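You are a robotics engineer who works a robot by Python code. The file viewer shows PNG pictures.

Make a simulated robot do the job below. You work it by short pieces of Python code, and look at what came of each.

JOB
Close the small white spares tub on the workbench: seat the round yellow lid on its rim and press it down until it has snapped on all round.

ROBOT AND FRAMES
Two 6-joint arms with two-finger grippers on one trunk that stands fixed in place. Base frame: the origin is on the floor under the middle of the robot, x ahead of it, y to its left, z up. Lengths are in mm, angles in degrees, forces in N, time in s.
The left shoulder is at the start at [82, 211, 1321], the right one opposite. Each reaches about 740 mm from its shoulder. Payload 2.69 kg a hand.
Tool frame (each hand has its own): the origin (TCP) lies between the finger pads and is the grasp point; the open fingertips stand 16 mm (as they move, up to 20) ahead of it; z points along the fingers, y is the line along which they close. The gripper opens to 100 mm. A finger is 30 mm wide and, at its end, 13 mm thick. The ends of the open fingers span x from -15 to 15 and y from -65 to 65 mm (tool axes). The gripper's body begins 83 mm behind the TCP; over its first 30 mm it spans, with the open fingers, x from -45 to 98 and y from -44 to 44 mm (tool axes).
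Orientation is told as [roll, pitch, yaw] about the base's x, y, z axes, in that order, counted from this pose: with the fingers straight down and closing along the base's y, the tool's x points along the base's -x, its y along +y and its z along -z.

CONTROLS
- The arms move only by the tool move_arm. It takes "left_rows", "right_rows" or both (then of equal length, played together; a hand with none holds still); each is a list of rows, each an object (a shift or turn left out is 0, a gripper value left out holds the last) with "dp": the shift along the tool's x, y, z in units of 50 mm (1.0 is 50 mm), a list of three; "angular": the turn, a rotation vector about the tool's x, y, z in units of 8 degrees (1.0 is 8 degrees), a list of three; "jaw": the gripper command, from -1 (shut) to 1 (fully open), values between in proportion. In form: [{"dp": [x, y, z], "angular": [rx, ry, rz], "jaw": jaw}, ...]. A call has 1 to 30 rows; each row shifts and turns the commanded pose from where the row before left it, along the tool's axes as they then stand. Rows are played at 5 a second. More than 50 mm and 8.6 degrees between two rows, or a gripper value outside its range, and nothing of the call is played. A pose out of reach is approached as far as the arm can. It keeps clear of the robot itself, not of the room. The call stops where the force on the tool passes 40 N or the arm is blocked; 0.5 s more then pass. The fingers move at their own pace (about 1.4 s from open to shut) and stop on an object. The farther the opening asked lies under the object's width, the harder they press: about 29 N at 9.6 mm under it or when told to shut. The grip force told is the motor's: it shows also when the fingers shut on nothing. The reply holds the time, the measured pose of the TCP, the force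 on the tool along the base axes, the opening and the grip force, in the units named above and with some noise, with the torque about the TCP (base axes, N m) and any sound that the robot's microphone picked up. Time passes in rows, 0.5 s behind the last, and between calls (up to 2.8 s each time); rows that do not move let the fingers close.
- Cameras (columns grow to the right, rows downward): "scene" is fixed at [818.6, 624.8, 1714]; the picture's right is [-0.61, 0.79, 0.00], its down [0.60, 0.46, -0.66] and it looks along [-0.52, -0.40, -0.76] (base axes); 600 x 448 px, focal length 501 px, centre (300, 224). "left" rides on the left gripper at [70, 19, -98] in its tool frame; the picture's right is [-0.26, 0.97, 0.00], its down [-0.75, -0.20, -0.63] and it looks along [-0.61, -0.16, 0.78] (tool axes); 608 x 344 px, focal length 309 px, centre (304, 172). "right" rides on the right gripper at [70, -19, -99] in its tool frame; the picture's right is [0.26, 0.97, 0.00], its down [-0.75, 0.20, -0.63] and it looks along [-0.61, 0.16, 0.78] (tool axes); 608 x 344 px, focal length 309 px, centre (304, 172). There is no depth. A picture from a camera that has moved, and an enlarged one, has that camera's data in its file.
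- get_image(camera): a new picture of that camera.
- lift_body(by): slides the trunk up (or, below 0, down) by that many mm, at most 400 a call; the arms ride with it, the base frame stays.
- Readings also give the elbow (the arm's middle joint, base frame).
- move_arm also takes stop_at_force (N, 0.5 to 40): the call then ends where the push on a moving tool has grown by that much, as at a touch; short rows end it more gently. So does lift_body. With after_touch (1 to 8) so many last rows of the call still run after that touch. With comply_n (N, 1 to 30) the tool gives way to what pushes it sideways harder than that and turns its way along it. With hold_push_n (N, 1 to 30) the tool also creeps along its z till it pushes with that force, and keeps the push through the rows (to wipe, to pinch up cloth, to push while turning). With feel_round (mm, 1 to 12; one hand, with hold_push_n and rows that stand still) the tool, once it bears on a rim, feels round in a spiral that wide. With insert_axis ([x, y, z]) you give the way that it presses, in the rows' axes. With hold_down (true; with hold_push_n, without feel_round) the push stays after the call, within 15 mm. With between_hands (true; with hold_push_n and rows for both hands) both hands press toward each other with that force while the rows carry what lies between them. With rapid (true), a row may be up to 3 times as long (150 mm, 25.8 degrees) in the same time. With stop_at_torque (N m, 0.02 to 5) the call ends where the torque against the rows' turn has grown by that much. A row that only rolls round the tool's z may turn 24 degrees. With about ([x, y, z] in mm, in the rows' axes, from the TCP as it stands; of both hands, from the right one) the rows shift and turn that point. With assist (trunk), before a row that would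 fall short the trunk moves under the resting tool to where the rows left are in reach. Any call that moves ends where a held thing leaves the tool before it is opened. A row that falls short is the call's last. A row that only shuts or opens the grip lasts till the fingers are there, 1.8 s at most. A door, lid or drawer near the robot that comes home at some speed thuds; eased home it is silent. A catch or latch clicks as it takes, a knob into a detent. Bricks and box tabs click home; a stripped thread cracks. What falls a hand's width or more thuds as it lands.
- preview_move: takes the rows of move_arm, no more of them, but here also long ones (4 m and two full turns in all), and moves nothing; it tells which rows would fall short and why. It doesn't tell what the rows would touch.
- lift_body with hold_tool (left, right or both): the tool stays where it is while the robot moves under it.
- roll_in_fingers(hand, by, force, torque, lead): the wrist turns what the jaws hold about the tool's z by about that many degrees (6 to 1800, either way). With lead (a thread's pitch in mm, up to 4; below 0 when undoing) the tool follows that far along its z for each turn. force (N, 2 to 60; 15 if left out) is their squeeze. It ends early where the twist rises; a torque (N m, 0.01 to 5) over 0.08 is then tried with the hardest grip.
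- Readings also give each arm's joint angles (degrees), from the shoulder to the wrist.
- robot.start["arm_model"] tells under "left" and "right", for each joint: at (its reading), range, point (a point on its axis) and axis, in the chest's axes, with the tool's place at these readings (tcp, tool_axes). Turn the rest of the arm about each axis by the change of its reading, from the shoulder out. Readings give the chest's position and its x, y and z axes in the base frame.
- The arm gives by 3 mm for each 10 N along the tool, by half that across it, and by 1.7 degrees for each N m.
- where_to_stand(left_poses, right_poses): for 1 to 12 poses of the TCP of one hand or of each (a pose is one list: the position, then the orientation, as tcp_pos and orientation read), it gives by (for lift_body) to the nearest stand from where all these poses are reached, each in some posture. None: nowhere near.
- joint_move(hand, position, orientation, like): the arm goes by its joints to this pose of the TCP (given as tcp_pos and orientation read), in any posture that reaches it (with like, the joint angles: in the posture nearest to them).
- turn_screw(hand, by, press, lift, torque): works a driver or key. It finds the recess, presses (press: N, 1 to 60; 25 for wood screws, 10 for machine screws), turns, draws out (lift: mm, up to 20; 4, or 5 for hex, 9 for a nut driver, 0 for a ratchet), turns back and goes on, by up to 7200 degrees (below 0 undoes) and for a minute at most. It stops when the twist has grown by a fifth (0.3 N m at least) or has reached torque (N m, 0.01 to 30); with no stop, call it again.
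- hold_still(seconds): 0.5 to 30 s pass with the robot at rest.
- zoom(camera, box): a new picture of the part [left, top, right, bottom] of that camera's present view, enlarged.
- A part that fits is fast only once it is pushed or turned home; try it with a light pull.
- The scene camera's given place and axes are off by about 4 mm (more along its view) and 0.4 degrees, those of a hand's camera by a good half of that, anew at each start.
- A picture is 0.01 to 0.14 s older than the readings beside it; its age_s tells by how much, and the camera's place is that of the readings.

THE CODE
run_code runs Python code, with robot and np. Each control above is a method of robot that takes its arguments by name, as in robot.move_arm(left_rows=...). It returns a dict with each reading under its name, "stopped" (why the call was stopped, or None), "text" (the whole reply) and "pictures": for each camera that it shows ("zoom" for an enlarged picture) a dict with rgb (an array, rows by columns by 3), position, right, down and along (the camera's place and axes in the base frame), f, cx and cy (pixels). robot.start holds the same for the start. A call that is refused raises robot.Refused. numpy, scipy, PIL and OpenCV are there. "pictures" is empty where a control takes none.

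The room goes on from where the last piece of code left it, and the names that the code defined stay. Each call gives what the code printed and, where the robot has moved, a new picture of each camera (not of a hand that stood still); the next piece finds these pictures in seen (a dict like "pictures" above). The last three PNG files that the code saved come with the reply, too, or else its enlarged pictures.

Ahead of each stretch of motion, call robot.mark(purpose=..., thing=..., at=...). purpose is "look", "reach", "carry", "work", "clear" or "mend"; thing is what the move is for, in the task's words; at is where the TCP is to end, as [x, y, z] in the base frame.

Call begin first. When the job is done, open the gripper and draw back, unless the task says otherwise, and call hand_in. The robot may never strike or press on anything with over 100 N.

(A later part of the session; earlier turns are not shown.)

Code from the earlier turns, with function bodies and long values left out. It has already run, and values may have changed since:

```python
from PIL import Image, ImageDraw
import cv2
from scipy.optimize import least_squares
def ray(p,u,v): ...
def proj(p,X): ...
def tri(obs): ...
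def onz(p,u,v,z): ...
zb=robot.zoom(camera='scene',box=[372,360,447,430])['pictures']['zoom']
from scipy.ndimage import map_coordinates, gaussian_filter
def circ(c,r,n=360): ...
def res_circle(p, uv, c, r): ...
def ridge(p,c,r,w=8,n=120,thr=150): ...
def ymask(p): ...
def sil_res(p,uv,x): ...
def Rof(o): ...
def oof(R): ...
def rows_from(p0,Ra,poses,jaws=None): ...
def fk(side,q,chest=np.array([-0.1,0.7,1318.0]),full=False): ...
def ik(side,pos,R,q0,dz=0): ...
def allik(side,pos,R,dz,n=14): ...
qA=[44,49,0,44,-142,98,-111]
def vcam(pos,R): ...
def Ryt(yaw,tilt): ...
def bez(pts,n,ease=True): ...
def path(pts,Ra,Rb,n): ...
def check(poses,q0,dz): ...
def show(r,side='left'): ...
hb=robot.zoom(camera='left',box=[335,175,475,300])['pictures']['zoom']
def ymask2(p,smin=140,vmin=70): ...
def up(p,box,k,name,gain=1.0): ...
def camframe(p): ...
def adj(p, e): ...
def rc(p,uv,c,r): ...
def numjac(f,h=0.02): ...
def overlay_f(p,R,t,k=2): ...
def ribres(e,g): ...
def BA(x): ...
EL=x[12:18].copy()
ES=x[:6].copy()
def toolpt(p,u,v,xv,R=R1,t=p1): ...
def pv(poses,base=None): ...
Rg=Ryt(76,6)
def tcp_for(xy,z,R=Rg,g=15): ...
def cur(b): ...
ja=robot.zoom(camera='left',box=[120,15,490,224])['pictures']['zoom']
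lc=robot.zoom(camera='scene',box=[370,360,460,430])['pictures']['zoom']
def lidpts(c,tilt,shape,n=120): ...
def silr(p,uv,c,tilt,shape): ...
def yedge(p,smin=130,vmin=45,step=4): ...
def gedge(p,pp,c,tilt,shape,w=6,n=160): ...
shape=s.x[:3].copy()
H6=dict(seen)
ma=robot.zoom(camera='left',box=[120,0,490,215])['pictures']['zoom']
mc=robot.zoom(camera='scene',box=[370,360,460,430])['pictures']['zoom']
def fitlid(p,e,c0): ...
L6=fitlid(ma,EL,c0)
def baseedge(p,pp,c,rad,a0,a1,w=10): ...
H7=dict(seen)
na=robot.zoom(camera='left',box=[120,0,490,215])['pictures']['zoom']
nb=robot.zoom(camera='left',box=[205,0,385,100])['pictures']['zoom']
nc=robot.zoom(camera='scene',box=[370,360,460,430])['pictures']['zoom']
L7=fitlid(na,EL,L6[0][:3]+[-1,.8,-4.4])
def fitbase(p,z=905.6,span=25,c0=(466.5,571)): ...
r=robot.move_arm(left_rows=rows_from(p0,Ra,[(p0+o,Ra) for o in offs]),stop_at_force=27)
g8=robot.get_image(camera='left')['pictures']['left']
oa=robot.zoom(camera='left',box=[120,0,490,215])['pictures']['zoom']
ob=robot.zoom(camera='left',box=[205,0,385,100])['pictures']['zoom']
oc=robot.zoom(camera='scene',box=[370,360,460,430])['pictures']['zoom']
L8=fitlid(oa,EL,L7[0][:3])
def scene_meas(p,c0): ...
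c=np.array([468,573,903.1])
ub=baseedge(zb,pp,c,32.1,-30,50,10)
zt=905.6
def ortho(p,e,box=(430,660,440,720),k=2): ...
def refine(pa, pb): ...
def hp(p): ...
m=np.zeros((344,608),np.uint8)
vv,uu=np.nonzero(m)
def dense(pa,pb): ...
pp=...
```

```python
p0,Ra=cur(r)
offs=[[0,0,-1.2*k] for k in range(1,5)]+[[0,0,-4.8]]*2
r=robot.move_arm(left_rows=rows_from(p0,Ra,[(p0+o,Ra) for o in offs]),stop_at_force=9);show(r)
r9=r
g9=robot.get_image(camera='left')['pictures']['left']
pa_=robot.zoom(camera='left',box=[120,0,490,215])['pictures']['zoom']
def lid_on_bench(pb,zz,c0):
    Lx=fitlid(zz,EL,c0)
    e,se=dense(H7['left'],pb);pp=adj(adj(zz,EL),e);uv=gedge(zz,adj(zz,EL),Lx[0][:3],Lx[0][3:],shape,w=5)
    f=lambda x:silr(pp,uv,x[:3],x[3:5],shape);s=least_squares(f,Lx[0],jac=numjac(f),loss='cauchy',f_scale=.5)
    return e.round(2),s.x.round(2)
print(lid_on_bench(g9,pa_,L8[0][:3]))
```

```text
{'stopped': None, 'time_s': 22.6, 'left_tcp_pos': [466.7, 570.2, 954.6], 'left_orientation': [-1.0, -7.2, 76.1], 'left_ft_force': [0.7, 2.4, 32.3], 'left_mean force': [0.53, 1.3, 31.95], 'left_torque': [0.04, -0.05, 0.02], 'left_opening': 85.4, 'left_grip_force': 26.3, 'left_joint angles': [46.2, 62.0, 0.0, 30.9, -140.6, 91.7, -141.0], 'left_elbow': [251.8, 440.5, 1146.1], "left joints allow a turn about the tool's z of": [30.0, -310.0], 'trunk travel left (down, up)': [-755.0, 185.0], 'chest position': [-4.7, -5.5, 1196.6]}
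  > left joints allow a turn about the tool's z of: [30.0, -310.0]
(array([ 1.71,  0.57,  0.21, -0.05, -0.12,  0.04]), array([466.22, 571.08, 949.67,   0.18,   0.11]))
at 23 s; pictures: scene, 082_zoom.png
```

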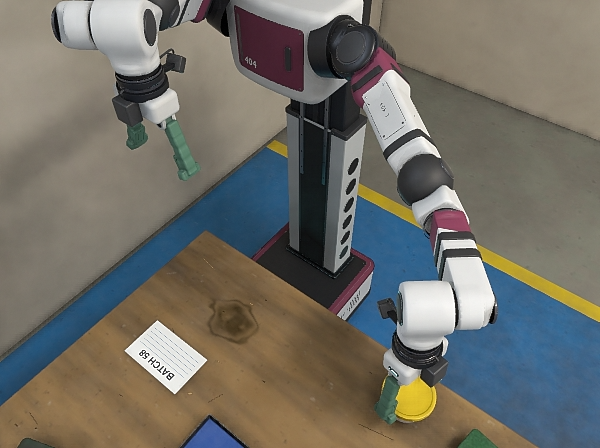

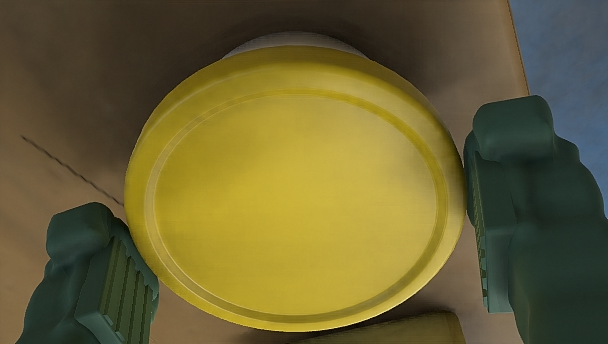

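```python
pc=np.array([467.0,570.6,955.5])   # where the tool stands once unloaded
end=np.array([478,480,1005.])
robot.mark(purpose='clear',thing='round yellow lid',at=end.tolist())
upv=(Rg.T@np.array([0,0,1.])/50)
rows=[{'dp':(upv*k).tolist()} for k in(6,8,6.5)]+[{'jaw':1.0}]
poses=path([pc,pc+[0,0,65],[472,540,1008],end],Rg,Rg,9)
print([ik('left',x_,R_,qA,-122)[0].round(0)[5] for x_,R_ in poses])
rows+=rows_from(pc,Rg,poses)
t=robot.preview_move(left_rows=rows)['text'];print(t)
if 'every row' in t:
    r=robot.move_arm(left_rows=rows);show(r)
```

```text
[np.float64(95.0), np.float64(97.0), np.float64(100.0), np.float64(103.0), np.float64(106.0), np.float64(108.0), np.float64(110.0), np.float64(111.0), np.float64(112.0)]
every row is in reach
{'stopped': None, 'time_s': 26.0, 'left_tcp_pos': [479.9, 481.4, 1004.9], 'left_orientation': [-0.2, -5.9, 76.0], 'left_ft_force': [-0.2, 0.0, -0.1], 'left_torque': [0.02, 0.02, 0.0], 'left_opening': 99.9, 'left_grip_force': 0.0, 'left_joint angles': [43.9, 60.2, 0.0, 59.0, -136.7, 111.3, -121.4], 'left_elbow': [247.8, 438.6, 1134.1], "left joints allow a turn about the tool's z of": [50.0, -290.0], 'trunk travel left (down, up)': [-755.0, 185.0], 'chest position': [0.2, 0.8, 1196.5]}
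  > left joints allow a turn about the tool's z of: [50.0, -290.0]
at 26 s; pictures: scene, right, left
```

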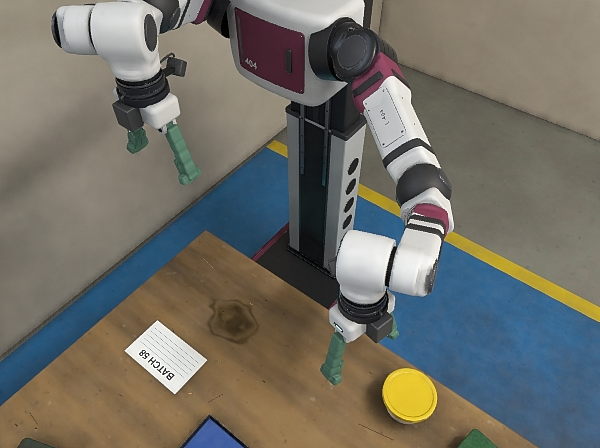

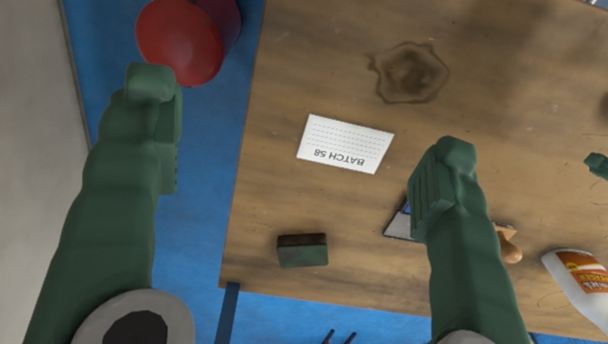

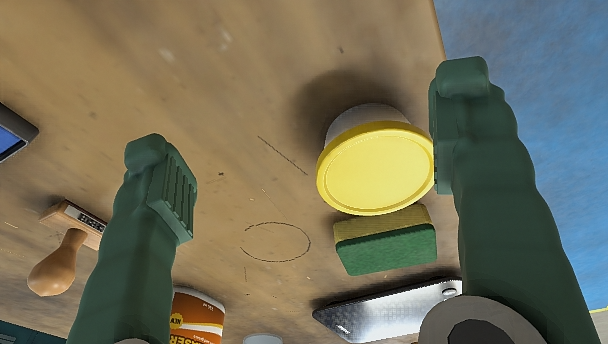

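```python
ta=robot.zoom(camera='left',box=[300,90,450,225])['pictures']['zoom']
tb=robot.zoom(camera='scene',box=[372,360,447,430])['pictures']['zoom']
Lf=fitlid(ta,EL,[467,571,950.5]);print('lid',Lf)
print('base',fitbase(ta,span=45))
print('scene',fitlid(tb,ES,[468,573,948]))
```

```text
lid (array([468.93302787, 571.59637826, 950.24193399,   0.01005439,   0.02266595]), 143, np.float64(0.0757168110548605))
base (array([469.16, 572.69, 905.6 ]), 50, np.float64(0.03))
scene (array([475.67952034, 574.79789579, 961.52087418,   0.39369537,  -0.2584966 ]), 160, np.float64(0.12831135591110865))
at 26 s; pictures: 087_zoom.png, 088_zoom.png
```

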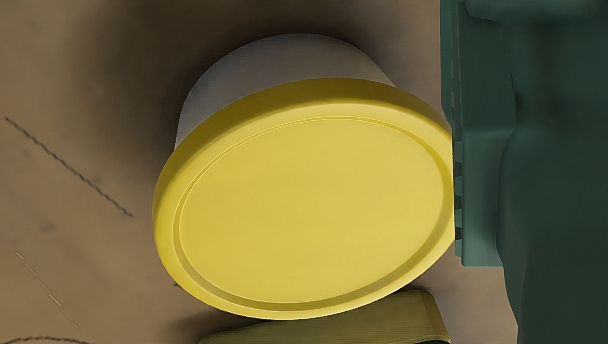

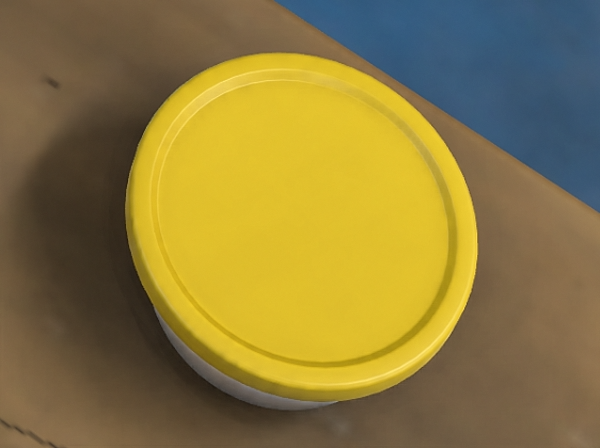

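Request:
hand_in()

```text
Handed in.
```

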